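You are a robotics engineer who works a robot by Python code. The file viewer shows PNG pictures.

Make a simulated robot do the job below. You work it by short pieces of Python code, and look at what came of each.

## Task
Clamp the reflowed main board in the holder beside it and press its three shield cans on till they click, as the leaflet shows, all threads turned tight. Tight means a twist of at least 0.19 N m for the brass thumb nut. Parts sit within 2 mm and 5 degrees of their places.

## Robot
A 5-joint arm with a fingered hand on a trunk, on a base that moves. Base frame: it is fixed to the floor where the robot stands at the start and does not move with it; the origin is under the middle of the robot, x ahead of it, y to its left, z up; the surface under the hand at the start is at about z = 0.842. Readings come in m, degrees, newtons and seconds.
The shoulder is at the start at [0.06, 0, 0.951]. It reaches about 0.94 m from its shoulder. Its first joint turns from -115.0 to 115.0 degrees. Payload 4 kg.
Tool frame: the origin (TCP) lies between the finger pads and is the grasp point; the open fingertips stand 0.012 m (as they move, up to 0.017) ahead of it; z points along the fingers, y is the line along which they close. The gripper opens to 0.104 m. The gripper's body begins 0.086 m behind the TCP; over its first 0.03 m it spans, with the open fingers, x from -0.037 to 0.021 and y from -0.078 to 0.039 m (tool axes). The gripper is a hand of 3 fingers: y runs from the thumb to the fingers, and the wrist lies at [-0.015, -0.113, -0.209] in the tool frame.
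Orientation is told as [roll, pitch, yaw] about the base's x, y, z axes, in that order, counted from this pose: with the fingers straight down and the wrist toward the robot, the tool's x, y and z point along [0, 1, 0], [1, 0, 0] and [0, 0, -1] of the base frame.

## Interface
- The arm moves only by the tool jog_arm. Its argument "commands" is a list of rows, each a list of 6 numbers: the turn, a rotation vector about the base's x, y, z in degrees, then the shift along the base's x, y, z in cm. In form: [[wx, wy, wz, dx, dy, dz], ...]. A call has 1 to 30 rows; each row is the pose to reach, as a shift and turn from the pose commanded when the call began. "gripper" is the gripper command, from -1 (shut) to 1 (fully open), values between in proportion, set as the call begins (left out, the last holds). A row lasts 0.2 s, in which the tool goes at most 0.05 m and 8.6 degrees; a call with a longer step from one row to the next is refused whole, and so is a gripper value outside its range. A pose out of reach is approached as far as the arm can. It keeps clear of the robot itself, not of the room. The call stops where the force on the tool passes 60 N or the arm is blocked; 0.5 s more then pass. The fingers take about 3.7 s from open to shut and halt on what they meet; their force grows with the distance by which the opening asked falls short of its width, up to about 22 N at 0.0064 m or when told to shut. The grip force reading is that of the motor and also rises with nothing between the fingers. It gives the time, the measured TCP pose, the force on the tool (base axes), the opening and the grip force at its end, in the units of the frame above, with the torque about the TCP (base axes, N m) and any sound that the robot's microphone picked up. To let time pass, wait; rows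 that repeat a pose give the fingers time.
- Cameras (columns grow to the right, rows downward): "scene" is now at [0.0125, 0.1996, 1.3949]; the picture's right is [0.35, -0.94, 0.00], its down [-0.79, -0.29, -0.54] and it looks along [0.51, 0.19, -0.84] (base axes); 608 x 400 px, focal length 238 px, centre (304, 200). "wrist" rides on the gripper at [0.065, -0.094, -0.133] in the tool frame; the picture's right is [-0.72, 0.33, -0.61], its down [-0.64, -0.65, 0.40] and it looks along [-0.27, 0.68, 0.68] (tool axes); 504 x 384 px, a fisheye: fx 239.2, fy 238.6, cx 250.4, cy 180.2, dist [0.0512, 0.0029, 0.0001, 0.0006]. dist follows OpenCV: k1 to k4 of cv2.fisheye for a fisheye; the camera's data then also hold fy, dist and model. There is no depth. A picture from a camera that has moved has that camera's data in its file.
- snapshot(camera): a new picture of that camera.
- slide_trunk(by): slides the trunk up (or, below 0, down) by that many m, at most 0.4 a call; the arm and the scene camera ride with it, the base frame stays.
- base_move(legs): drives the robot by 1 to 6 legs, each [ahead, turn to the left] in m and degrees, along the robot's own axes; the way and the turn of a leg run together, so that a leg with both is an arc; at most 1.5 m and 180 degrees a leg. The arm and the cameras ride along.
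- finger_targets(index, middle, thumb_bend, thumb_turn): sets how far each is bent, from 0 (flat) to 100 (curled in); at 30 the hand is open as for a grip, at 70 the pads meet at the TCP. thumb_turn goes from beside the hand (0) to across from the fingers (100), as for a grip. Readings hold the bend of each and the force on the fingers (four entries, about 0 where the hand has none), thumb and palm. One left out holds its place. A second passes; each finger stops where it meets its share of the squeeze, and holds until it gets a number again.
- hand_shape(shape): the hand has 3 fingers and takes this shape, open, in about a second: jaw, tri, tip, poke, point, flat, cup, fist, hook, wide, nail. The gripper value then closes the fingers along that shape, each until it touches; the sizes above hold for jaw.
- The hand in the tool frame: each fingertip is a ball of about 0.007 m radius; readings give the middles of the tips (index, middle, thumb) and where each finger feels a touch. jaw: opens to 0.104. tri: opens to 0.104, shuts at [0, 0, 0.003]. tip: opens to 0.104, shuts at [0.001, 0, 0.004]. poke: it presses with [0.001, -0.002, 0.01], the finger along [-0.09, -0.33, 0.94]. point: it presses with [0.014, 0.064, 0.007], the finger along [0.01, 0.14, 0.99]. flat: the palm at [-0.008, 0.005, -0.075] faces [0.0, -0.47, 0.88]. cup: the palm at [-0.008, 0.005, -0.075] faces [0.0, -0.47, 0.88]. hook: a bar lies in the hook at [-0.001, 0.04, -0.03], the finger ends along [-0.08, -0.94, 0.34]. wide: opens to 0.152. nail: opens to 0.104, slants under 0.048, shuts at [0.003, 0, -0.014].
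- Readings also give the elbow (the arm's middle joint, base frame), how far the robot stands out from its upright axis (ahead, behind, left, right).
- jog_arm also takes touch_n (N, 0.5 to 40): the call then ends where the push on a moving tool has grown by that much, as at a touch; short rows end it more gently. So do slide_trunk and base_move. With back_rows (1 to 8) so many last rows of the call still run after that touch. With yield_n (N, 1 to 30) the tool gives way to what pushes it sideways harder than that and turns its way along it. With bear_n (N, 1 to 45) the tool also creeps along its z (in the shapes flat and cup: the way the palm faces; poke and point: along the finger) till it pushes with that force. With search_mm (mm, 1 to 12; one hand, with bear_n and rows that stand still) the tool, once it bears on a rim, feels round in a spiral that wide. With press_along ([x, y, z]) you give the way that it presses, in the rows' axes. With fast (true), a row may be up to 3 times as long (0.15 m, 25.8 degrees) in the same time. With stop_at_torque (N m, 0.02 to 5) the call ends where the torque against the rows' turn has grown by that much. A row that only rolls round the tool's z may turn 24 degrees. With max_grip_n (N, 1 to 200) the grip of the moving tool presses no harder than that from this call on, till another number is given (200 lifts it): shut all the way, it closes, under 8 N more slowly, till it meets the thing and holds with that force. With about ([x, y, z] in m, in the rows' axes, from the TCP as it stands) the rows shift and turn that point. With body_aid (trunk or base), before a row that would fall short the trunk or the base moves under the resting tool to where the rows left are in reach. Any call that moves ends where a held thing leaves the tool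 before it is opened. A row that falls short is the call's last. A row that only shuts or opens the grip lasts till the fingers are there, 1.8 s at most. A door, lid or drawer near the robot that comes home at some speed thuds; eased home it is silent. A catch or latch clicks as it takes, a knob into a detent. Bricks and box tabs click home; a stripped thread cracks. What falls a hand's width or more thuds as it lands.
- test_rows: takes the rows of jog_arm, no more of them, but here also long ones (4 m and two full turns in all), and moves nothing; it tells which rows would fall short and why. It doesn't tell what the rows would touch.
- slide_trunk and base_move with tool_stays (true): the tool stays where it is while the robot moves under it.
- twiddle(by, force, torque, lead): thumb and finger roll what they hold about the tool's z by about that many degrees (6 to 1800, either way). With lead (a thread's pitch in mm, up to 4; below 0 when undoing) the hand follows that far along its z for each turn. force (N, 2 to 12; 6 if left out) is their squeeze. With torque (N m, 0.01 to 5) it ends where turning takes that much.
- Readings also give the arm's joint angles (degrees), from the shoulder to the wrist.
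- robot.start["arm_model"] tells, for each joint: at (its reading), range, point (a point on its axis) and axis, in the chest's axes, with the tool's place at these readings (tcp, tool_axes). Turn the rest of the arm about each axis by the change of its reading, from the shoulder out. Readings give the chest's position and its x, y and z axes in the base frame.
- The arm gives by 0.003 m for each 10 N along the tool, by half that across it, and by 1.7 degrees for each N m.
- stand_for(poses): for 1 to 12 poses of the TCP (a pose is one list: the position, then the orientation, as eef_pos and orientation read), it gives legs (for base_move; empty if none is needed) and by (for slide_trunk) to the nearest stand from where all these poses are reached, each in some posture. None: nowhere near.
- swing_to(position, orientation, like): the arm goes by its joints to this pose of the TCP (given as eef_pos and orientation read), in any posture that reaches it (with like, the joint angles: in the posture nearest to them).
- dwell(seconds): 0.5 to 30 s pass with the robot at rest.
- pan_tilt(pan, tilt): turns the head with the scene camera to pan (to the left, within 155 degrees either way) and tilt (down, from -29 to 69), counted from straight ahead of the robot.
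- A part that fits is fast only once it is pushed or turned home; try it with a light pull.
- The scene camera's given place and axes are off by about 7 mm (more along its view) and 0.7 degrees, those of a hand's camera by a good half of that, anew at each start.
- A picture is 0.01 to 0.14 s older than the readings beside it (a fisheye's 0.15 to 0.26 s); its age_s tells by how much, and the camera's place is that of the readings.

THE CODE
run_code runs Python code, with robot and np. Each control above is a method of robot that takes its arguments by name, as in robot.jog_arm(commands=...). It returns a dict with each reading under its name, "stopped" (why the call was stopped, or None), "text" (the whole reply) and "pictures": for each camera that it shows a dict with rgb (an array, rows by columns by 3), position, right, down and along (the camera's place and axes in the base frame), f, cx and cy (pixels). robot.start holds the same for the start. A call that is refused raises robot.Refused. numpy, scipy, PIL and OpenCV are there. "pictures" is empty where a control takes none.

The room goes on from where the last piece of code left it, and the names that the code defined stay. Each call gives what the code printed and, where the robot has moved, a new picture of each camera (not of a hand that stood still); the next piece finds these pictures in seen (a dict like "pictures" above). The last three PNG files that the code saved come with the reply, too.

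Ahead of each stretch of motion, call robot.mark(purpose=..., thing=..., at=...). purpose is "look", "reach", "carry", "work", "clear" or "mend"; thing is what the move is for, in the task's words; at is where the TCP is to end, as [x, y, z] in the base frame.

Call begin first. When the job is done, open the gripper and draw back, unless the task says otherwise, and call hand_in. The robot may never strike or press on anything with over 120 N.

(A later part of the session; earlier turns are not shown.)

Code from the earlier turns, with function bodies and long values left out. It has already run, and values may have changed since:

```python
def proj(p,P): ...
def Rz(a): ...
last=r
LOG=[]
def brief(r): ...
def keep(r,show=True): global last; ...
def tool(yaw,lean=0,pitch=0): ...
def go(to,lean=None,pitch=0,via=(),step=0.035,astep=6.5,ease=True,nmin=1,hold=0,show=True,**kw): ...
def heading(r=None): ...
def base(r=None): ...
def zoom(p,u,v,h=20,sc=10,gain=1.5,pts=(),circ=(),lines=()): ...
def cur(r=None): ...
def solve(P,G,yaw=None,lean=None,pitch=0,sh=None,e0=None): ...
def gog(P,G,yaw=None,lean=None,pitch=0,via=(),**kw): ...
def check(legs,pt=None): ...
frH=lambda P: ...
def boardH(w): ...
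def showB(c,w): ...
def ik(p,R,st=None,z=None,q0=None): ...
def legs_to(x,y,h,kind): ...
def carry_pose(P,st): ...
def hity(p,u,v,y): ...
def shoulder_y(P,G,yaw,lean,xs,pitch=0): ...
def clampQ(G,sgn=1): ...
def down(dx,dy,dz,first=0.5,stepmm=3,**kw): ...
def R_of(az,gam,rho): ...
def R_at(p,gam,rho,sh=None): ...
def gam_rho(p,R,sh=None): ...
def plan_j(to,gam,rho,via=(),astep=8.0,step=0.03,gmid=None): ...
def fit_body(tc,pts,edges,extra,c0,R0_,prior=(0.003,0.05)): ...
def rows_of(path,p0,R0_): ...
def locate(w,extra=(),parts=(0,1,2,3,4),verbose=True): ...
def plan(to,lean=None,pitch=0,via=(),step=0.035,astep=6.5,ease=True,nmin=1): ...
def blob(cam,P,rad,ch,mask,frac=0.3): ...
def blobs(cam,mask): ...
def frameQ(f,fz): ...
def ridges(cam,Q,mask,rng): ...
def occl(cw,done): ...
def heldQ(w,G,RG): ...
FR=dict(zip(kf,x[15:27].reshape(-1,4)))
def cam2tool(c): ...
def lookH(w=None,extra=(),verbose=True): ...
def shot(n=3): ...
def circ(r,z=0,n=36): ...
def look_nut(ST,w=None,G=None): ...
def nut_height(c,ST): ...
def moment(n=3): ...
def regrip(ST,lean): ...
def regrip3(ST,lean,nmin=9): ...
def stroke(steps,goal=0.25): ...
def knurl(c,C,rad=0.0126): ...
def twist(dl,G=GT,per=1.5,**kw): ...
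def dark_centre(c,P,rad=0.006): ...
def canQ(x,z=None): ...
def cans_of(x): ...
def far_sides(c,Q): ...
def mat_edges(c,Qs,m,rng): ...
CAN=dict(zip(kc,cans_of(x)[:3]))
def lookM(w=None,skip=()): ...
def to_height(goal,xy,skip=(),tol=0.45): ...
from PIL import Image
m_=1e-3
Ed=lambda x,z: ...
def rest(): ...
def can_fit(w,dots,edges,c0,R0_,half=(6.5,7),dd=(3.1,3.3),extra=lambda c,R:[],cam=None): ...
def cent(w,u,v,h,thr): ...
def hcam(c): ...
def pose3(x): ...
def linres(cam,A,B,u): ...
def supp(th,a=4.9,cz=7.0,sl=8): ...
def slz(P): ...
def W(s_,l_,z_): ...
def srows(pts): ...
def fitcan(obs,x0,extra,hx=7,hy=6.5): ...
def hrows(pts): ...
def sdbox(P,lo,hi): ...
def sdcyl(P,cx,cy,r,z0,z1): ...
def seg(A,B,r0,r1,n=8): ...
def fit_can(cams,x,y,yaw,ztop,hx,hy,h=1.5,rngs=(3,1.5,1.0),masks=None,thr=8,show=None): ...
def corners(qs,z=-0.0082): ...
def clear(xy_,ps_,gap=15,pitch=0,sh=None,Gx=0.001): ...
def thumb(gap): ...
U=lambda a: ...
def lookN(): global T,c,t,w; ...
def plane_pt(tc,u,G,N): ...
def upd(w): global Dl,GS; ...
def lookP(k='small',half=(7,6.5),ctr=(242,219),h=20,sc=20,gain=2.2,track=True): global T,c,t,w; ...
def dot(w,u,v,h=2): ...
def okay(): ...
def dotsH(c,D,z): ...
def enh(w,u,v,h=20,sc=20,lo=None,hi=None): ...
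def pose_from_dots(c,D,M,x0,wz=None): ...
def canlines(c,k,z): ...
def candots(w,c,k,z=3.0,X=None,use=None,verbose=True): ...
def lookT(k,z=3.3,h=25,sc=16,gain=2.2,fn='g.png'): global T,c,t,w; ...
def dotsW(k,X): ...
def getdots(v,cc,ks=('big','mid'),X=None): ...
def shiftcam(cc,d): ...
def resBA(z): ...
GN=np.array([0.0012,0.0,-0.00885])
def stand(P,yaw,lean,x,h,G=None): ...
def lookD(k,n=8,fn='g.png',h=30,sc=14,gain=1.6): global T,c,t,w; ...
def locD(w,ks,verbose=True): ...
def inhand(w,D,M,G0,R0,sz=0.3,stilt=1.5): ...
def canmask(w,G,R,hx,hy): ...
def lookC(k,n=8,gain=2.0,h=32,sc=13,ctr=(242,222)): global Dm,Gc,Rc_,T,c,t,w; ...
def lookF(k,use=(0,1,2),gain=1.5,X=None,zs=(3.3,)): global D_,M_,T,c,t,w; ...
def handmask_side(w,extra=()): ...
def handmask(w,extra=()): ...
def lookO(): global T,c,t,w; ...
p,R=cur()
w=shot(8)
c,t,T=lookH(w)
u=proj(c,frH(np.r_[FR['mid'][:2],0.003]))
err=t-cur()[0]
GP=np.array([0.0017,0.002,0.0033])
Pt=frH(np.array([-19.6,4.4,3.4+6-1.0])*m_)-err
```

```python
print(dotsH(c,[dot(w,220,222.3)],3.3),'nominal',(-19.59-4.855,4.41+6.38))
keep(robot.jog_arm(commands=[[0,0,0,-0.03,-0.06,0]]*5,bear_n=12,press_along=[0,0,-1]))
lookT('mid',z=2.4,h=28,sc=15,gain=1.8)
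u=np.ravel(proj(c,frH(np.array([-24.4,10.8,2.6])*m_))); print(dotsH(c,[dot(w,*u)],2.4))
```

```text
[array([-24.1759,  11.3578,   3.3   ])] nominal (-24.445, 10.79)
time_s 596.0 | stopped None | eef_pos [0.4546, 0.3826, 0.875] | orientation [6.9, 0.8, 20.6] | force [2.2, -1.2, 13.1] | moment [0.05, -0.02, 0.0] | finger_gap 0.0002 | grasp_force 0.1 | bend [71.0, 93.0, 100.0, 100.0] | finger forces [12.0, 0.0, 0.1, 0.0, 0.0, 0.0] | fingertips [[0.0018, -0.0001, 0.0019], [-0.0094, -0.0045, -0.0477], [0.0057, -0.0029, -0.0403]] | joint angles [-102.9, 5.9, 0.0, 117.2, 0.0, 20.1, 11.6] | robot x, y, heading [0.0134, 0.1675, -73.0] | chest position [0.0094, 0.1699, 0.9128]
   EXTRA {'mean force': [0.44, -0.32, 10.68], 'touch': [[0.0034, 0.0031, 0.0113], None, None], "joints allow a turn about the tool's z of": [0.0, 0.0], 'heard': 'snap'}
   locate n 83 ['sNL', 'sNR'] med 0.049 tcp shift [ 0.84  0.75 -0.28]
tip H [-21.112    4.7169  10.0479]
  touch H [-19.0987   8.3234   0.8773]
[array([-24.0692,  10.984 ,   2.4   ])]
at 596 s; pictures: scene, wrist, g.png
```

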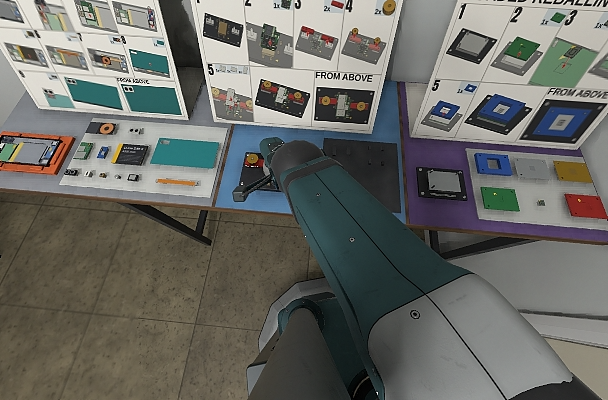

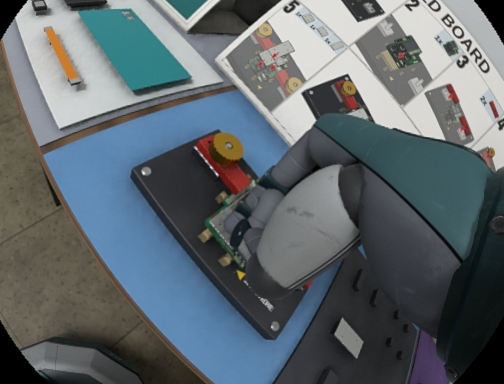

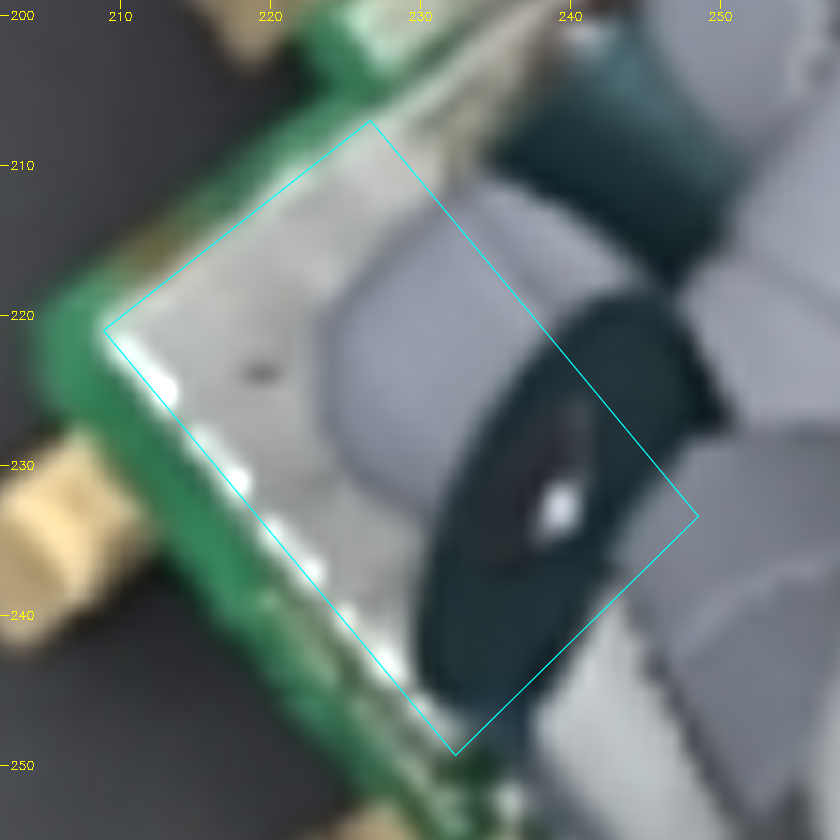

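```python
robot.mark(purpose='clear',thing='middle shield can',at=[0.4546,0.3826,0.917])
p,R=cur()
go([p[0],p[1],0.922],lean=8,pitch=0.5,nmin=4,hold=0)
keep(robot.hand_shape(shape='nail'))
w=shot(8); c,t,T=lookH(w)
for k in('small','mid'):
    X,D_,M_=candots(w,c,k,2.4); print('6dof',pose_from_dots(c,D_,M_,np.r_[FR[k][:2]*1e3,2.4,0,0,0.],3)[0].round(2))
u=proj(c,frH(np.r_[-0.012,0,0.003]))
Image.fromarray(zoom(w,*np.ravel(u).round().astype(int),32,14,1.4,lines=[canlines(c,'small',2.4),canlines(c,'mid',2.4)])).save('g.png')
Pb=frH(np.r_[FR['big'][:2],0.004])
for ln in (25,26,27):
    sp=stand(CAN['big'][:3],-88.8,ln,0.07,-100); sq=stand(Pb,1.32,ln,0.03,-71); print(ln,sp,sq)
    R=tool(-88.8,ln,0); print(ik(CAN['big'][:3]-R@GN,R,sp),ik(CAN['big'][:3]-R@GN+[0,0,.07],R,sp))
    R=tool(1.32,ln,0); print(ik(Pb-R@GN,R,sq),ik(Pb-R@GN+[0,0,.05],R,sq))
    L=legs_to(*sp,'arc_line'); print(L); check(L)
```

```text
time_s 597.3 | stopped None | eef_pos [0.4547, 0.3817, 0.9158] | orientation [8.0, 0.6, 19.0] | force [-0.1, 0.6, 0.0] | moment [0.01, 0.03, 0.01] | finger_gap 0.0002 | grasp_force 0.1 | bend [71.0, 93.0, 100.0, 100.0] | finger forces [0.0, 0.1, 0.1, 0.0, 0.0, 0.0] | fingertips [[0.0018, -0.0001, 0.0019], [-0.0094, -0.0045, -0.0477], [0.0057, -0.0029, -0.0403]] | joint angles [-102.7, 2.5, 0.0, 114.4, 0.0, 26.0, 13.4] | robot x, y, heading [0.0134, 0.1676, -73.0] | chest position [0.0099, 0.1704, 0.9127]
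   EXTRA {"joints allow a turn about the tool's z of": [0.0, 0.0]}
time_s 598.2 | stopped None | eef_pos [0.4547, 0.3816, 0.916] | orientation [8.0, 0.6, 19.0] | force [-0.8, 0.0, 0.3] | moment [-0.01, 0.0, -0.03] | finger_gap 0.0944 | grasp_force 0.0 | bend [33.0, 93.0, 34.0, 98.0] | finger forces [0.0, 0.1, 0.1, 0.1, 0.0, 0.0] | fingertips [[-0.0002, 0.0536, 0.0044], [-0.0094, -0.0045, -0.0477], [-0.0007, -0.0556, 0.0036]] | joint angles [-102.7, 2.5, 0.0, 114.4, 0.0, 26.0, 13.3] | robot x, y, heading [0.0134, 0.1675, -73.0] | chest position [0.0098, 0.1703, 0.9127]
   locate n 167 ['sNL', 'sNR'] med 0.05 tcp shift [ 0.11  0.57 -0.07]
small z 2.4 pose [-2.21 -9.7   1.38] off [ 0.4  -0.23] res [-0.27 -0.27  0.35  0.1  -0.09 -0.2   0.02  0.36]
6dof [-2.21 -9.7   2.4   1.8   1.96  1.72]
mid z 2.4 pose [-18.81   4.21   1.78] off [ 0.78 -0.2 ] res [ 0.06 -0.47  0.32 -0.72  0.48  0.27 -0.83  0.88]
6dof [-18.81   4.23   2.4   -7.59  10.14  -1.4 ]
25 (0.07, np.float64(0.9517469252386513), -100) (0.03, np.float64(0.15004912193777975), -71)
(array([-40.5,  52. ,  54.3,  30.1,  37.8]), np.float64(0.0)) (array([-40.5,  50.2,  46.2,  40. ,  37.8]), np.float64(0.0))
(array([-101.6,    8. ,  122.2,    6.2,   37.8]), np.float64(0.0)) (array([-101.6,    3.6,  118.3,   14.5,   37.8]), np.float64(0.0))
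[[-0.33112056440491217, -26.93633113595486], [-0.4609713400936696, 0.0]]
end [   0.07      0.9517 -100.    ] hand end [0.5615 0.9388 0.9165] hand x 0.454 0.561 y 0.39 0.939 chest clear 0.052 leg clear 0.048 wall 0.281
26 (0.07, np.float64(0.9273062350048221), -100) (0.03, np.float64(0.1399595088933129), -71)
(array([-41.4,  47. ,  63.6,  25.3,  39. ]), np.float64(0.0)) (array([-41.4,  44.3,  57. ,  34.6,  39. ]), np.float64(0.0))
(array([-102.5,    8.7,  121.6,    5.6,   39. ]), np.float64(0.0)) (array([-102.5,    4.3,  117.8,   13.8,   39. ]), np.float64(0.0))
[[-0.31272929742016714, -26.93633113595486], [-0.4546232002663002, 0.0]]
end [   0.07      0.9273 -100.    ] hand end [0.5615 0.9143 0.9165] hand x 0.455 0.561 y 0.389 0.914 chest clear 0.053 leg clear 0.044 wall 0.279
27 (0.07, np.float64(0.9046999277876618), -100) (0.03, np.float64(0.1299512791317859), -71)
(array([-42.3,  43. ,  71. ,  21.4,  40.3]), np.float64(0.0)) (array([-42.3,  39.7,  65.1,  30.5,  40.3]), np.float64(0.0))
(array([-103.4,    9.5,  121. ,    4.9,   40.3]), np.float64(0.0)) (array([-103.4,    5. ,  117.2,   13.1,   40.3]), np.float64(0.0))
[[-0.2957183772050539, -26.93633113595486], [-0.44875151670000013, 0.0]]
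end [   0.07      0.9047 -100.    ] hand end [0.5615 0.8917 0.9165] hand x 0.455 0.561 y 0.388 0.892 chest clear 0.053 leg clear 0.039 wall 0.278
at 598 s; pictures: scene, wrist, g.png
```

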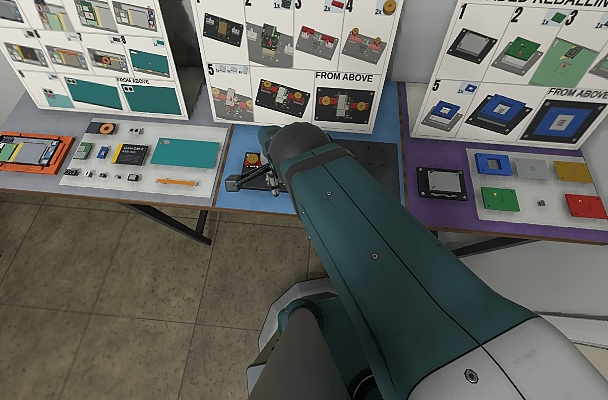

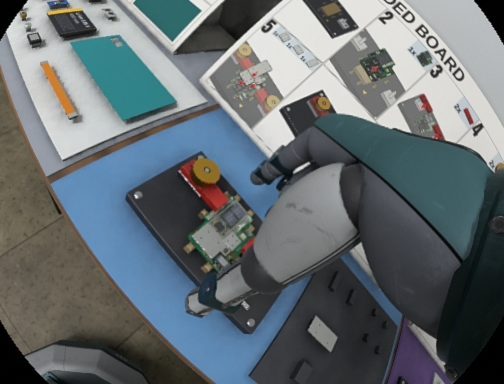

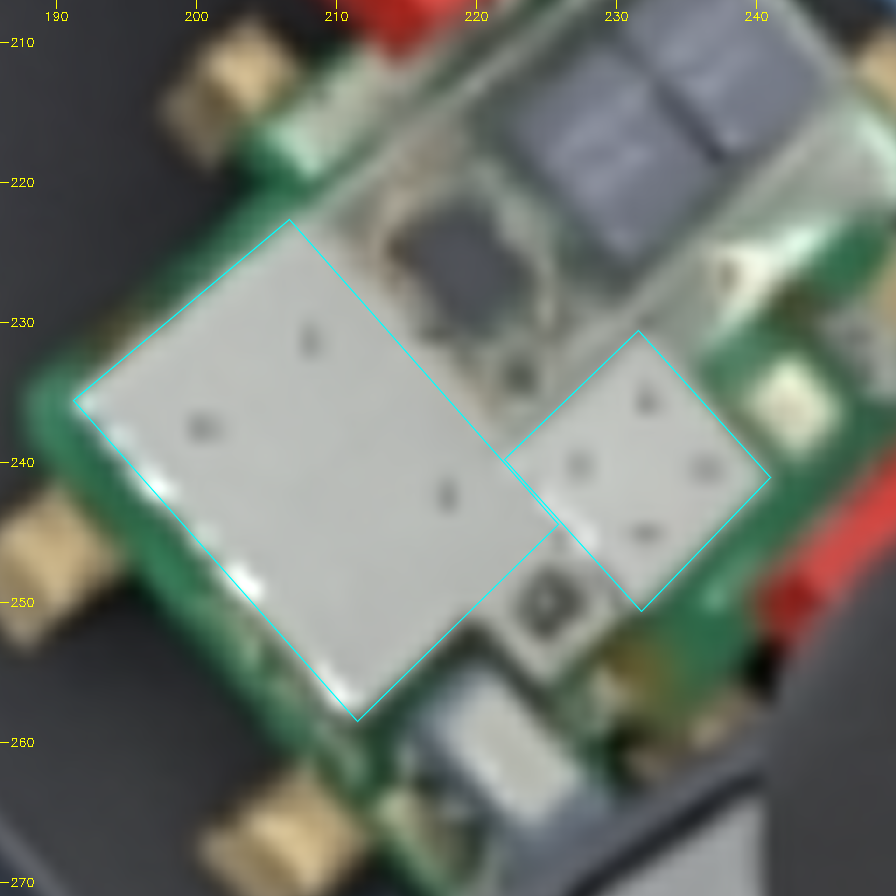

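```python
LN=26
GB0=np.array([0.0003,-0.0003,-0.0078])
sp=stand(CAN['big'][:3],-88.8,LN,0.07,-100,GB0)
R=tool(-88.8,LN,0); tp=CAN['big'][:3]-R@GB0; print(tp)
robot.mark(purpose='reach',thing='big shield can',at=[float(x) for x in tp])
L=legs_to(*sp,'arc_line'); check(L,np.array([0.50,0.14,0.925]))
go([0.50,0.14,0.925],lean=20,pitch=0,step=0.045,gripper=-0.1)
if okay():
    L=legs_to(*sp,'arc_line'); check(L); keep(robot.base_move(legs=L)); print(okay(),base(),heading())
    print(solve(CAN['big'][:3],GB0,yaw=-88.8,pitch=0))
```

```text
[0.49   0.2284 0.8469]
end [   0.07      0.9276 -100.    ] hand end [0.4933 0.6785 0.925 ] hand x 0.414 0.493 y 0.146 0.679 chest clear 0.053 leg clear 0.044 wall 0.279
time_s 600.7 | stopped None | eef_pos [0.5014, 0.1415, 0.9241] | orientation [19.9, 0.0, -24.6] | force [0.4, -0.3, 0.6] | moment [0.0, 0.03, -0.02] | finger_gap 0.047 | grasp_force 0.1 | bend [61.0, 93.0, 39.0, 100.0] | finger forces [0.0, 0.0, 0.0, 0.1, 0.0, 0.0] | fingertips [[0.0005, 0.03, -0.0149], [-0.0094, -0.0045, -0.0477], [0.0015, -0.0313, -0.0146]] | joint angles [-72.7, -5.4, 0.0, 124.0, 0.0, 20.1, 31.0] | robot x, y, heading [0.0134, 0.1676, -73.0] | chest position [0.0098, 0.1703, 0.9127]
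   EXTRA {"joints allow a turn about the tool's z of": [0.0, 0.0]}
end [   0.07      0.9276 -100.    ] hand end [0.4949 0.6793 0.9246] hand x 0.416 0.495 y 0.147 0.679 chest clear 0.053 leg clear 0.044 wall 0.279
time_s 605.5 | stopped None | eef_pos [0.4937, 0.6802, 0.9238] | orientation [19.8, -0.1, -51.3] | force [0.6, -0.8, -0.3] | moment [-0.02, -0.02, 0.01] | finger_gap 0.047 | grasp_force 0.1 | bend [61.0, 93.0, 39.0, 100.0] | finger forces [0.0, 0.1, 0.0, 0.0, 0.0, 0.1] | fingertips [[0.0005, 0.03, -0.0149], [-0.0094, -0.0045, -0.0477], [0.0015, -0.0313, -0.0146]] | joint angles [-72.7, -5.5, 0.0, 124.0, 0.0, 20.1, 30.9] | robot x, y, heading [0.0683, 0.9298, -99.5] | chest position [0.07, 0.9279, 0.9129]
True [0.07   0.9279] -99.79389457541836
(array([0.49  , 0.2284, 0.8469]), -88.8, 26.025769260351975)
at 606 s; pictures: scene, wrist
```

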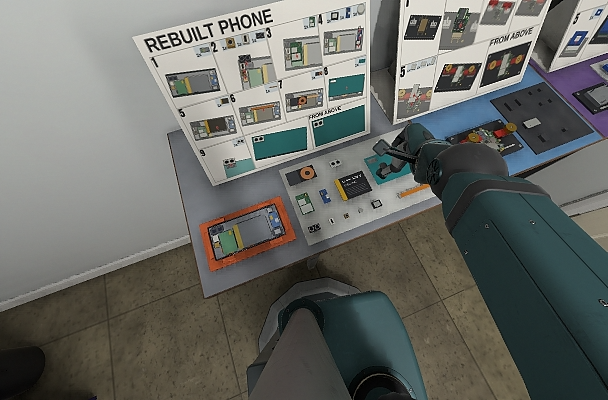

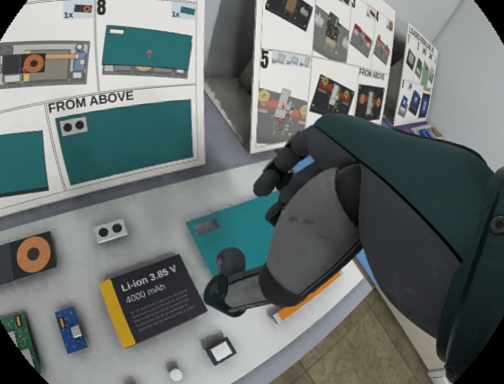

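```python
GN=np.array([-0.0010,-0.0005,-0.0081])
P=CAN['big'][:3]+[0,-0.0013,0.0125]
tt,_,l=solve(P,GN,yaw=-88.8,pitch=0.2)
via=[[tt[0],tt[1]+0.02,0.94],[tt[0],tt[1],0.93],[tt[0],tt[1],0.90]]
rows=plan(tt,l,0.2,via,step=0.046,astep=7); print(len(rows))
p0=cur()[0]; print(np.array([p0+np.array(r[3:])/100 for r in rows]).round(3)[::2])
tx=robot.test_rows(commands=[[float(x) for x in r] for r in rows])['text']; print(tx)
if tx.startswith('every row'):
    keep(robot.jog_arm(commands=[[float(x) for x in r] for r in rows+[rows[-1]]*3]))
    print(okay()); lookD('big',h=40,sc=11); c,t,T=locD(w,('big',)); print('to go',((CAN['big'][:3]-t-T@GN)*1e3).round(2))
```

```text
25
[[0.494 0.643 0.927]
 [0.493 0.557 0.929]
 [0.493 0.469 0.931]
 [0.492 0.39  0.931]
 [0.492 0.328 0.929]
 [0.492 0.283 0.925]
 [0.491 0.255 0.918]
 [0.491 0.239 0.91 ]
 [0.491 0.231 0.899]
 [0.491 0.228 0.888]
 [0.491 0.227 0.877]
 [0.491 0.227 0.867]
 [0.491 0.227 0.86 ]]
every row is in reach
fingertips at the last pose, as now bent (base frame): [[0.486, 0.197, 0.872], [0.462, 0.23, 0.898], [0.484, 0.258, 0.873]]
time_s 611.2 | stopped None | eef_pos [0.4905, 0.2265, 0.8592] | orientation [25.9, 0.3, -88.8] | force [-0.2, -0.3, 0.1] | moment [-0.01, 0.0, -0.02] | finger_gap 0.047 | grasp_force 0.0 | bend [61.0, 93.0, 39.0, 100.0] | finger forces [0.0, 0.1, 0.1, 0.0, 0.1, 0.1] | fingertips [[0.0005, 0.03, -0.0149], [-0.0094, -0.0045, -0.0477], [0.0015, -0.0313, -0.0146]] | joint angles [-41.2, 47.1, 0.0, 60.8, 0.0, 28.3, 39.0] | robot x, y, heading [0.0683, 0.9298, -99.5] | chest position [0.07, 0.9278, 0.9129]
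   EXTRA {'mean force': [0.23, -0.32, -0.11], "joints allow a turn about the tool's z of": [0.0, 0.0]}
True
   locate n 79 med 0.054 tcp shift [ 0.54  1.81 -0.64]
TCP vision [0.4915 0.2285 0.8593] reading [0.4909 0.2267 0.8599] [-88.83   0.08  25.99]
can in tool frame [-6.49 -0.15  2.69] to go (world mm) [ -0.2   -0.34 -12.11]
   locate n 79 med 0.054 tcp shift [ 0.54  1.81 -0.64]
   dots 4 vision [0.4916 0.2283 0.8593] reading [0.4909 0.2267 0.8599] [-88.81   0.06  25.89]
to go [ -0.4   -0.14 -12.11]
at 611 s; pictures: scene, wrist, g.png
```

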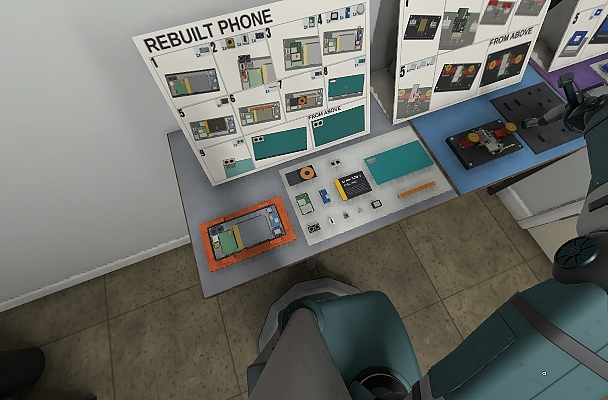

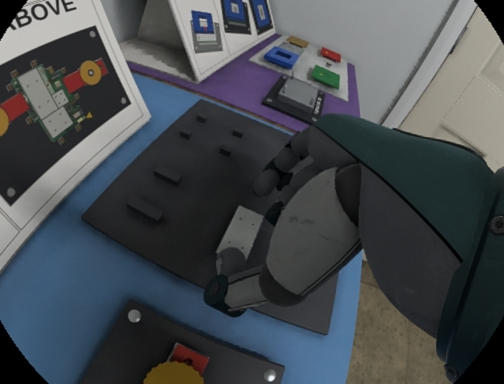

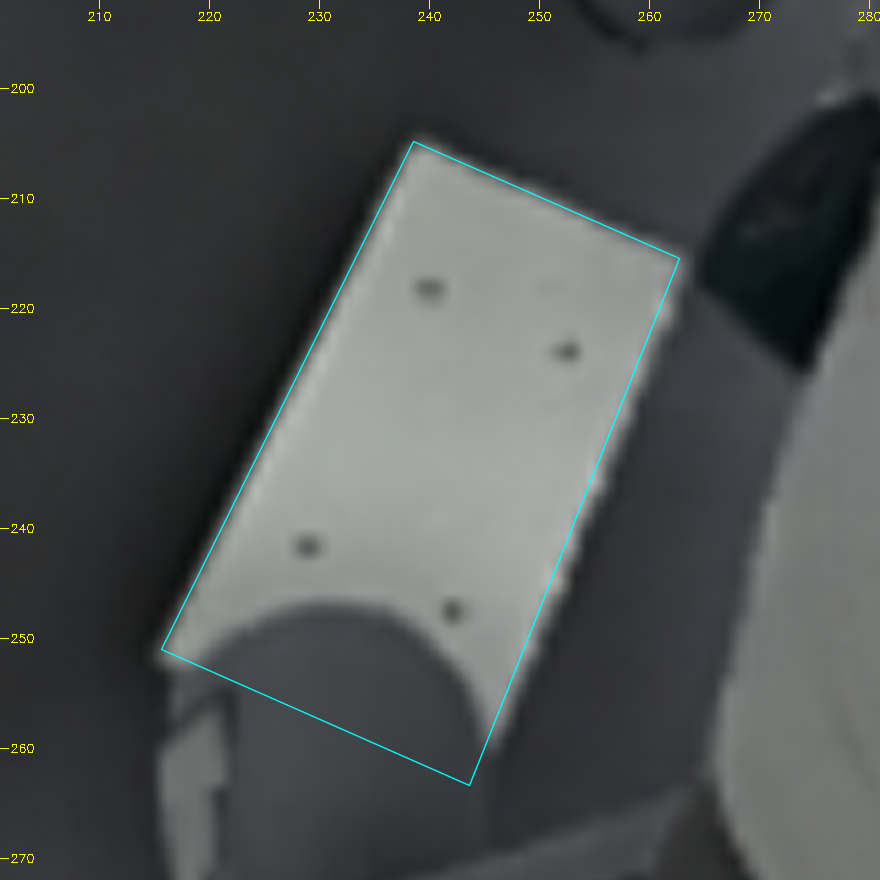

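```python
seen_=set()
for r in LOG:
    if r.get('shape')=='nail' and 0.033<r['finger_gap']<0.05:
        key=(tuple(r['fingertips'][0]),tuple(r['fingertips'][2]))
        if key not in seen_: seen_.add(key); print(r['finger_gap'],key,r.get('touch'))
keep(robot.jog_arm(commands=[[0,0,0,-0.04,-0.01,v] for v in(-0.5,-1.0,-1.25,-1.25,-1.25,-1.25)]))
lookD('big',h=40,sc=11); c,t,T=locD(w,('big',)); print('to go',((CAN['big'][:3]-t-T@GN)*1e3).round(2))
```

```text
0.0395 ((0.0012, 0.0263, -0.0144), (0.0013, -0.0279, -0.0135)) [[0.003, 0.0224, -0.0064], None, [0.0045, -0.0228, -0.0075]]
0.0394 ((0.0012, 0.0263, -0.0144), (0.0017, -0.0282, -0.0147)) [[0.0035, 0.0227, -0.0058], None, [0.0066, -0.0236, -0.0072]]
0.0394 ((0.0005, 0.0274, -0.0123), (0.0014, -0.0285, -0.015)) [[0.0032, 0.0229, -0.0065], None, [0.005, -0.0233, -0.008]]
0.0394 ((0.0005, 0.0262, -0.0139), (0.0016, -0.0281, -0.0157)) [[0.0031, 0.0223, -0.0061], None, [0.0016, -0.0348, -0.0101]]
0.0394 ((0.0005, 0.0262, -0.0139), (0.0017, -0.0279, -0.0149)) [[0.0031, 0.0229, -0.0056], None, [0.0051, -0.0222, -0.0068]]
0.0441 ((0.0003, 0.0308, -0.014), (0.0004, -0.0318, -0.0136)) None
0.04 ((0.0019, 0.0269, -0.0129), (0.0008, -0.0285, -0.0155)) [[0.0026, 0.0229, -0.0061], None, [0.0022, -0.0229, -0.0063]]
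0.0399 ((0.0019, 0.0269, -0.0129), (0.0014, -0.0281, -0.014)) [[0.0033, 0.0238, -0.0059], None, [0.003, -0.0221, -0.0062]]
0.042 ((0.002, 0.0275, -0.0139), (0.0008, -0.0301, -0.0154)) [[0.0038, 0.0257, -0.0059], None, [-0.0075, -0.0516, -0.0164]]
0.0427 ((0.0013, 0.0288, -0.0139), (0.0013, -0.0294, -0.0152)) None
0.047 ((0.0005, 0.03, -0.0149), (0.0015, -0.0313, -0.0146)) None
time_s 612.5 | stopped None | eef_pos [0.4892, 0.2269, 0.8473] | orientation [25.7, 0.3, -88.8] | force [0.5, -1.1, -0.4] | moment [0.0, -0.03, 0.03] | finger_gap 0.047 | grasp_force 0.0 | bend [61.0, 93.0, 39.0, 100.0] | finger forces [0.0, 0.0, 0.0, 0.0, 0.0, 0.1] | fingertips [[0.0005, 0.03, -0.0149], [-0.0094, -0.0045, -0.0477], [0.0015, -0.0313, -0.0146]] | joint angles [-41.2, 47.6, 0.0, 62.0, 0.0, 26.7, 38.9] | robot x, y, heading [0.0683, 0.9298, -99.5] | chest position [0.07, 0.9278, 0.9129]
   EXTRA {'mean force': [0.07, 0.24, 0.02], "joints allow a turn about the tool's z of": [0.0, 0.0]}
   locate n 86 med 0.064 tcp shift [ 0.58  1.54 -0.68]
TCP vision [0.4908 0.2287 0.8465] reading [0.4902 0.2272 0.8472] [-88.86   0.01  25.98]
can in tool frame [-0.34  0.04 -8.47] to go (world mm) [ 0.45 -0.53  0.62]
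   locate n 86 med 0.064 tcp shift [ 0.58  1.54 -0.68]
   dots 4 vision [0.4911 0.2285 0.8466] reading [0.4902 0.2272 0.8472] [-88.85   0.01  25.82]
to go [ 0.18 -0.32  0.55]
at 613 s; pictures: scene, wrist, g.png
```

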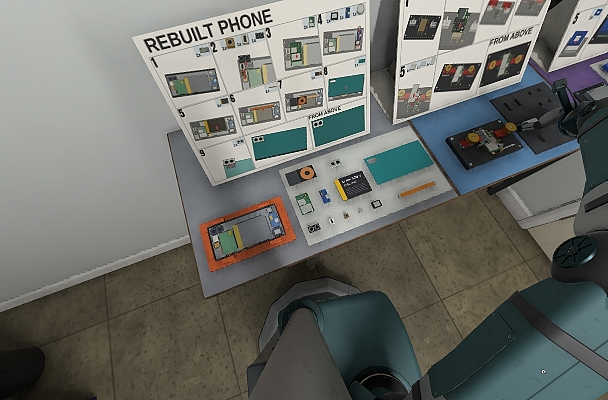

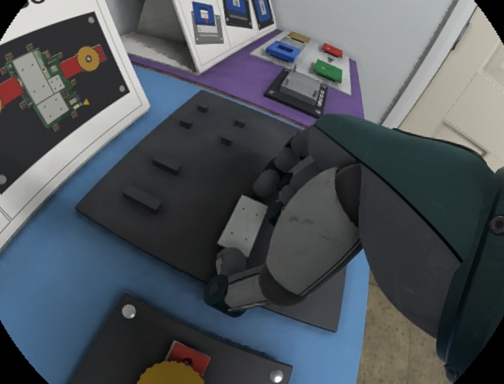

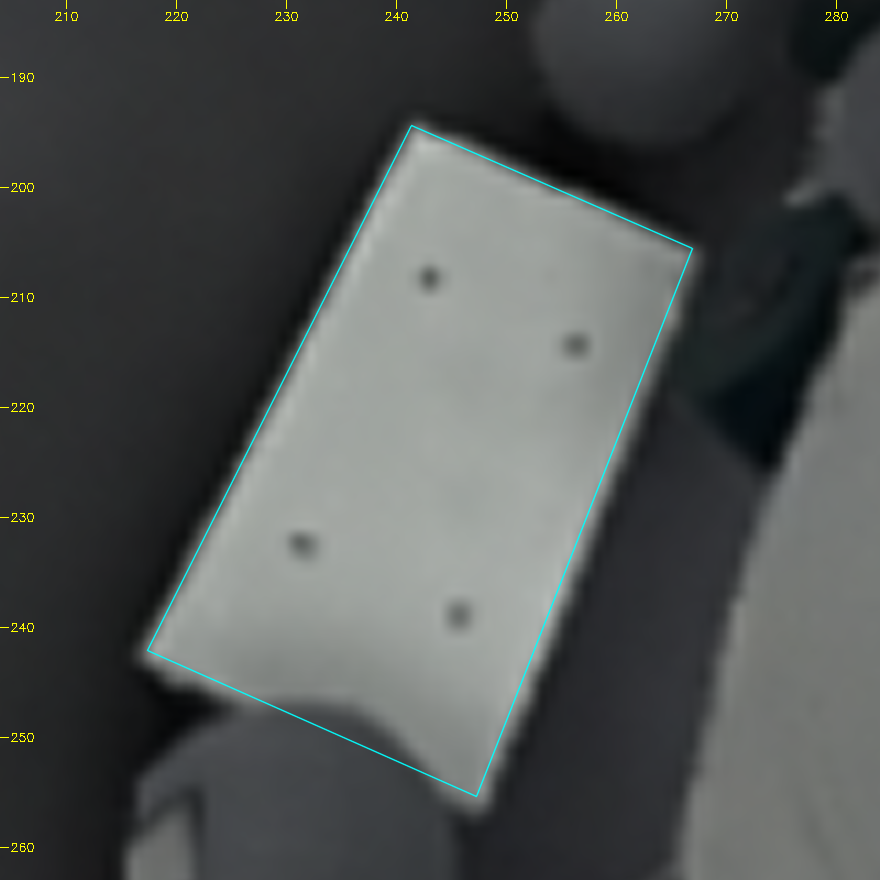

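```python
keep(robot.jog_arm(commands=[[0,0,0,0.06,-0.02,0.12]]*3))
lookD('big',h=40,sc=11); c,t,T=locD(w,('big',))
GM=T.T@(CAN['big'][:3]-t); RM=T.T@Rz(np.degrees(CAN['big'][3])); print(GM, 'wall mid above TCP',(0.8533-t[2])*1e3)
Mm=np.array([[4.98,10.51,0],[4.98,-10.51,0],[-4.98,10.51,0],[-4.98,-10.51,0]])
Dm=[dot(w,*q) for q in proj(c,dotsW('big',CAN['big']))]; inhand(w,Dm,Mm,GM,RM)
if 5.0<(0.8533-t[2])*1e3<6.1:
    keep(robot.jog_arm(commands=[[0]*6]*4,gripper=35.8/52-1,max_grip_n=3))
    w=shot(8); Dm=[dot(w,*q) for q in Dm]; print(Dm); inhand(w,Dm,Mm,GM,RM)
    Image.fromarray(zoom(w,243,223,40,11,1.6)).save('g.png')
```

```text
time_s 613.2 | stopped None | eef_pos [0.4894, 0.2272, 0.848] | orientation [25.7, 0.3, -88.7] | force [-0.4, 0.0, -0.3] | moment [-0.02, 0.0, 0.03] | finger_gap 0.047 | grasp_force 0.1 | bend [61.0, 93.0, 39.0, 100.0] | finger forces [0.0, 0.1, 0.1, 0.0, 0.1, 0.0] | fingertips [[0.0005, 0.03, -0.0149], [-0.0094, -0.0045, -0.0477], [0.0015, -0.0313, -0.0146]] | joint angles [-41.2, 47.6, 0.0, 61.8, 0.0, 26.8, 38.9] | robot x, y, heading [0.0683, 0.9298, -99.5] | chest position [0.07, 0.9278, 0.9129]
   EXTRA {'mean force': [0.32, 0.26, -0.05], "joints allow a turn about the tool's z of": [0.0, 0.0]}
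   locate n 86 med 0.064 tcp shift [ 0.85  1.5  -0.91]
TCP vision [0.4909 0.2287 0.8475] reading [0.4901 0.2272 0.8484] [-88.86   0.01  26.05]
can in tool frame [-0.83  0.01 -7.65] to go (world mm) [ 0.36 -0.5  -0.33]
   locate n 86 med 0.064 tcp shift [ 0.85  1.5  -0.91]
   dots 4 vision [0.4913 0.2283 0.8476] reading [0.4901 0.2272 0.8484] [-88.83   0.03  25.79]
[-0.0012 -0.0004 -0.0077] wall mid above TCP 5.715270263568328
   in hand: shift/turn [-0.07 -0.16 -0.05  0.4   1.25 -0.94] res [-0.03 -0.16  0.    0.04  0.06  0.19 -0.04 -0.08 -0.03  0.04  0.13]
time_s 614.9 | stopped None | eef_pos [0.4894, 0.2272, 0.848] | orientation [25.7, 0.3, -88.8] | force [0.1, 0.3, 0.2] | moment [0.0, -0.01, -0.04] | finger_gap 0.0377 | grasp_force 2.3 | bend [67.0, 96.0, 44.0, 100.0] | finger forces [1.9, 0.0, 0.0, 0.0, 1.9, 0.0] | fingertips [[0.0011, 0.0252, -0.0128], [-0.0095, -0.0049, -0.052], [0.0014, -0.0277, -0.0152]] | joint angles [-41.2, 47.6, 0.0, 61.9, 0.0, 26.8, 38.9] | robot x, y, heading [0.0683, 0.9298, -99.5] | chest position [0.07, 0.9278, 0.9129]
   EXTRA {'mean force': [0.13, -0.13, 0.11], 'touch': [[-0.0028, 0.02, -0.0087], None, [-0.0023, -0.0219, -0.0075]], "joints allow a turn about the tool's z of": [0.0, 0.0]}
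[array([231.6733, 232.2685]), array([243.0419, 208.3451]), array([245.6427, 238.3286]), array([256.3267, 214.3612])]
   in hand: shift/turn [ 0.22 -1.07 -0.09  0.42  0.55 -0.51] res [-0.14 -0.16  0.05  0.06  0.15  0.18 -0.06 -0.1  -0.04  0.04  0.06]
at 615 s; pictures: scene, wrist, g.png
```

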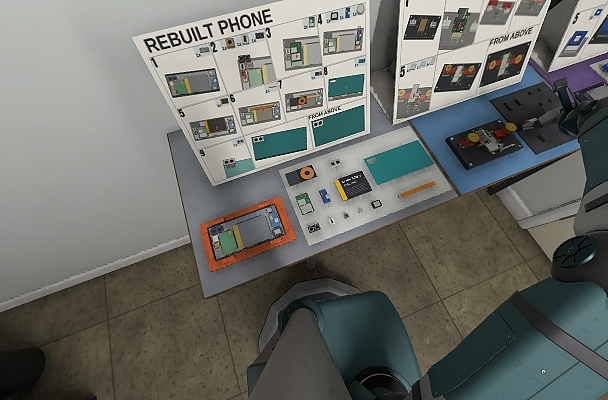

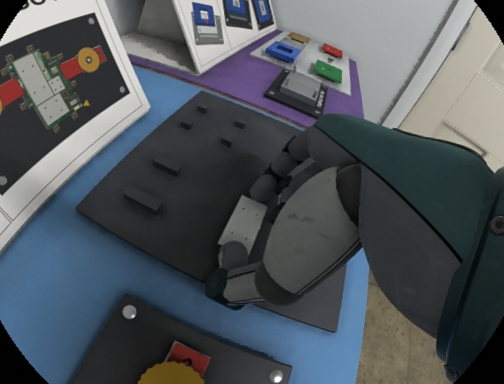

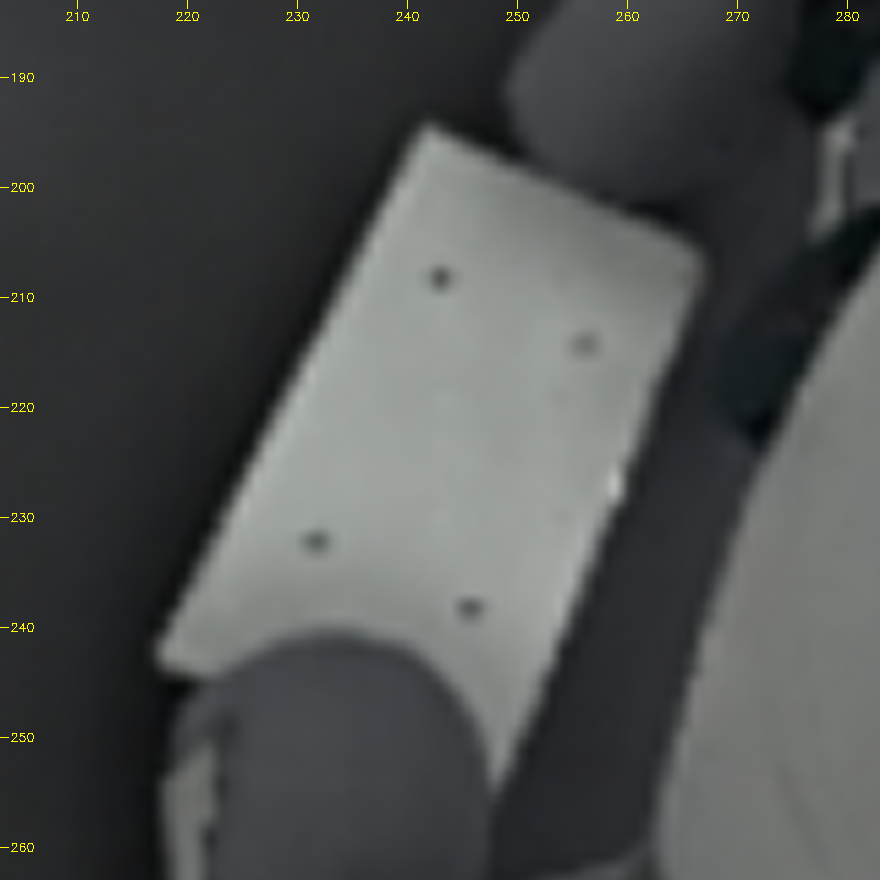

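```python
GM,RM_=inhand(w,Dm,Mm,GM,RM)
sq=stand(Pb,1.32,25.8,0.03,-70,GM); Rq=tool(1.32,25.8,0); tq=Pb-Rq@GM; print(sq,tq,ik(tq,Rq,sq))
robot.mark(purpose='carry',thing='big shield can',at=[float(x) for x in tq])
keep(robot.jog_arm(commands=[[0,0,0,0,0,v] for v in (0.3,1.0,1.8,2.6,3.4,4.2)]))
w=shot(6); Dm=[dot(w,*q) for q in Dm]; print(Dm); inhand(w,Dm,Mm,GM,RM)
Image.fromarray(zoom(w,243,223,40,11,1.6)).save('g.png')
tc_=carry_pose([tq[0],tq[1],0.915],sq); print(tc_)
L=legs_to(*sq,'line_arc'); print(L); print(check(L,tc_).round(3)[::2])
```

```text
in hand: shift/turn [ 0.22 -1.07 -0.09  0.42  0.55 -0.51] res [-0.14 -0.16  0.05  0.06  0.15  0.18 -0.06 -0.1  -0.04  0.04  0.06]
(0.03, np.float64(0.144109976286067), -70) [0.4865 0.3928 0.8623] (array([-101.3,    8.1,  121.9,    5.9,   38.8]), np.float64(0.0))
time_s 616.6 | stopped None | eef_pos [0.4893, 0.2256, 0.8899] | orientation [25.7, 0.3, -88.8] | force [0.4, 0.7, 0.2] | moment [-0.02, -0.02, 0.03] | finger_gap 0.038 | grasp_force 3.1 | bend [68.0, 96.0, 44.0, 100.0] | finger forces [1.8, 0.0, 0.1, 0.0, 1.8, 0.0] | fingertips [[0.0017, 0.0237, -0.0136], [-0.0095, -0.0049, -0.052], [0.0015, -0.0284, -0.015]] | joint angles [-41.2, 46.0, 0.0, 57.8, 0.0, 32.4, 38.9] | robot x, y, heading [0.0683, 0.9298, -99.5] | chest position [0.07, 0.9278, 0.9129]
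   EXTRA {'touch': [[-0.0022, 0.0201, -0.008], None, [-0.0019, -0.0221, -0.0074]], "joints allow a turn about the tool's z of": [0.0, 0.0]}
[array([231.0968, 233.2753]), array([242.9454, 208.5197]), array([245.5451, 239.3934]), array([255.6531, 214.4246])]
   in hand: shift/turn [ 0.06  0.53 -0.03 -1.71 -0.26  0.25] res [ 0.1  -0.14 -0.29  0.06 -0.06  0.08  0.25  0.   -0.01 -0.17 -0.03]
[0.5897 0.9164 0.915 ]
[[0.4244923086912295, 0.0], [0.37105584645925027, 29.834391960742238]]
end [  0.03     0.1441 -70.    ] hand end [0.4865 0.3928 0.915 ] hand x 0.487 0.584 y 0.393 0.882 chest clear 0.06 leg clear 0.044 wall 0.228
[[0.584 0.882 0.915]
 [0.572 0.812 0.915]
 [0.56  0.742 0.915]
 [0.547 0.672 0.915]
 [0.535 0.603 0.915]
 [0.523 0.533 0.915]
 [0.513 0.49  0.915]
 [0.504 0.474 0.915]
 [0.498 0.456 0.915]
 [0.493 0.439 0.915]
 [0.489 0.42  0.915]
 [0.487 0.402 0.915]]
at 617 s; pictures: scene, wrist, g.png
```

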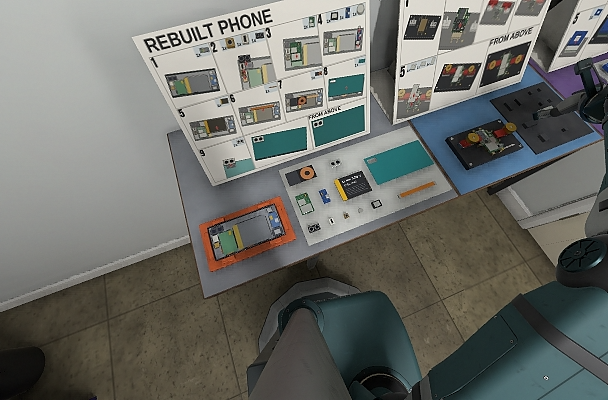

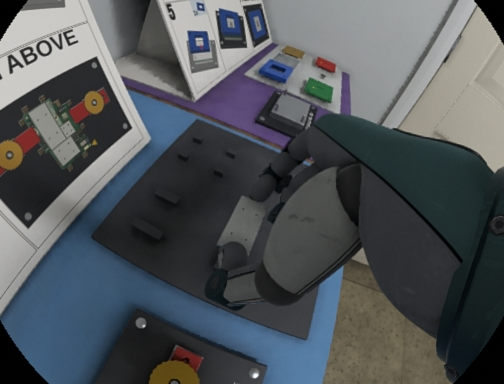

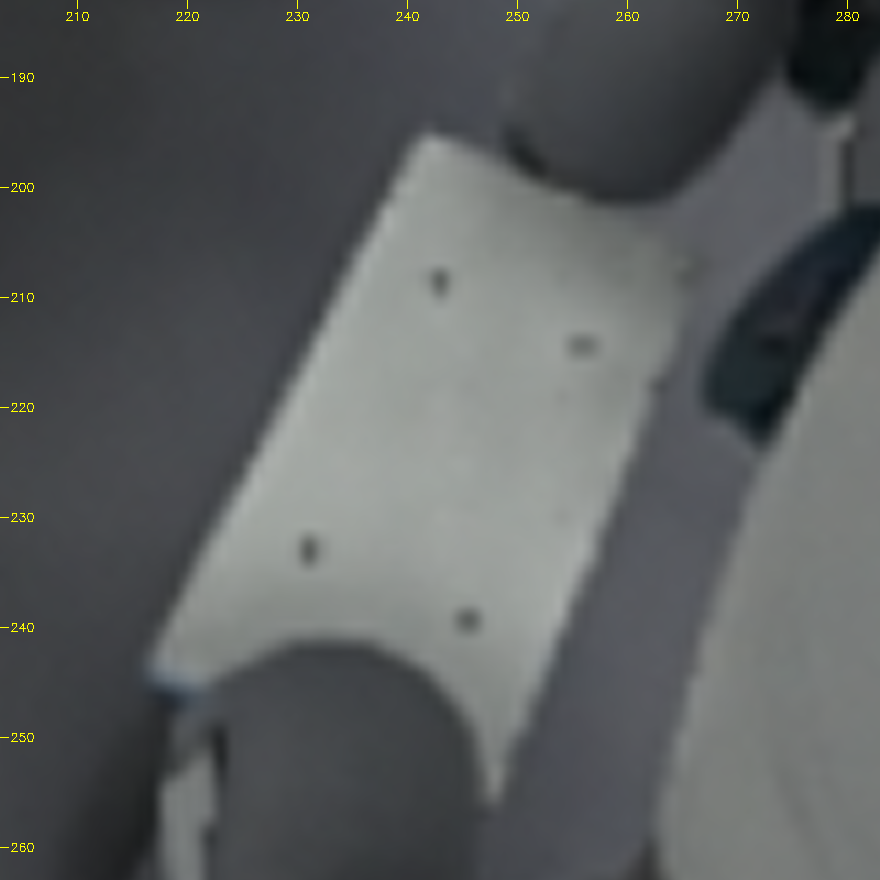

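```python
tc_=np.array([0.548,0.895,0.916]); p0=cur()[0]
rows=plan(tc_,25.8,0.2,[[p0[0],p0[1]+0.01,0.945],[0.49,0.45,0.925]],step=0.046,astep=7); print(len(rows))
print(np.array([p0+np.array(r[3:])/100 for r in rows]).round(3)[::2])
tx=robot.test_rows(commands=[[float(x) for x in r] for r in rows])['text']; print(tx)
if tx.startswith('every row'):
    keep(robot.jog_arm(commands=[[float(x) for x in r] for r in rows]))
    if okay() and last['finger forces'][0]>1:
        L=legs_to(*sq,'line_arc'); check(L); keep(robot.base_move(legs=L)); print(okay(),base(),heading())
        print(solve(Pb,GM,yaw=1.32,pitch=0))
        e=lookC('big',gain=1.5,h=40,sc=11)
```

```text
25
[[0.49  0.227 0.894]
 [0.49  0.233 0.902]
 [0.491 0.245 0.91 ]
 [0.491 0.268 0.918]
 [0.492 0.303 0.923]
 [0.495 0.352 0.926]
 [0.499 0.414 0.927]
 [0.504 0.49  0.926]
 [0.512 0.574 0.924]
 [0.521 0.663 0.922]
 [0.53  0.751 0.919]
 [0.54  0.831 0.917]
 [0.548 0.895 0.916]]
every row is in reach
fingertips at the last pose, as now bent (base frame): [[0.567, 0.879, 0.929], [0.529, 0.871, 0.958], [0.521, 0.905, 0.929]]
time_s 622.3 | stopped None | eef_pos [0.5472, 0.8933, 0.917] | orientation [26.0, 0.0, -31.2] | force [0.3, -0.1, -0.1] | moment [-0.01, -0.04, 0.05] | finger_gap 0.0362 | grasp_force 2.3 | bend [67.0, 95.0, 44.0, 100.0] | finger forces [4.0, 0.0, 0.0, 0.0, 4.0, 0.0] | fingertips [[0.0011, 0.0253, -0.0133], [-0.0095, -0.0036, -0.0518], [0.0012, -0.0278, -0.0152]] | joint angles [-98.8, -3.5, 0.0, 125.3, 0.0, 14.2, 39.0] | robot x, y, heading [0.0683, 0.9298, -99.5] | chest position [0.07, 0.9279, 0.9129]
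   EXTRA {'touch': [[-0.0029, 0.0197, -0.0079], None, [-0.0029, -0.0223, -0.0078]], "joints allow a turn about the tool's z of": [0.0, 0.0]}
end [  0.03     0.1441 -70.    ] hand end [0.4616 0.3525 0.917 ] hand x 0.459 0.542 y 0.352 0.859 chest clear 0.06 leg clear 0.044 wall 0.228
time_s 627.0 | stopped None | eef_pos [0.4589, 0.3438, 0.9151] | orientation [26.0, 0.1, -2.2] | force [-0.3, -0.3, 0.0] | moment [0.0, 0.01, -0.02] | finger_gap 0.0362 | grasp_force 2.2 | bend [67.0, 95.0, 45.0, 100.0] | finger forces [2.2, 0.0, 0.0, 0.0, 2.3, 0.0] | fingertips [[0.0009, 0.0257, -0.0152], [-0.0095, -0.0036, -0.0518], [0.0012, -0.0278, -0.0152]] | joint angles [-98.9, -3.5, 0.0, 125.4, 0.0, 14.0, 39.1] | robot x, y, heading [0.0242, 0.1413, -70.8] | chest position [0.0245, 0.1407, 0.9117]
   EXTRA {'touch': [[-0.0029, 0.0205, -0.0073], None, [-0.0031, -0.0217, -0.007]]}
True [0.0245 0.1407] -70.82216840643176
(array([0.4865, 0.3928, 0.8623]), 1.32, 25.7132223943274)
   in hand: shift/turn [-0.15  0.06  0.05  0.67  0.62  0.41] res [ 0.11 -0.1   0.06  0.11 -0.09  0.13 -0.08 -0.15  0.02  0.07  0.06]
   locate n 145 ['sNL'] med 0.049 tcp shift [0.39 1.11 0.82]
can [-16.8  -39.7   57.81] roll,pitch,yaw [-0.38  0.77 -2.81] to go [28.3  46.91] tool [-2.15  0.13 26.02] dots [[231.8, 232.5], [242.9, 208.4], [246.4, 238.5], [256.3, 214.4]]
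  touch H [  2.9938 -42.1957  56.6945]
  touch H [-39.1418 -39.8516  56.4324]
at 627 s; pictures: scene, wrist, g.png
```

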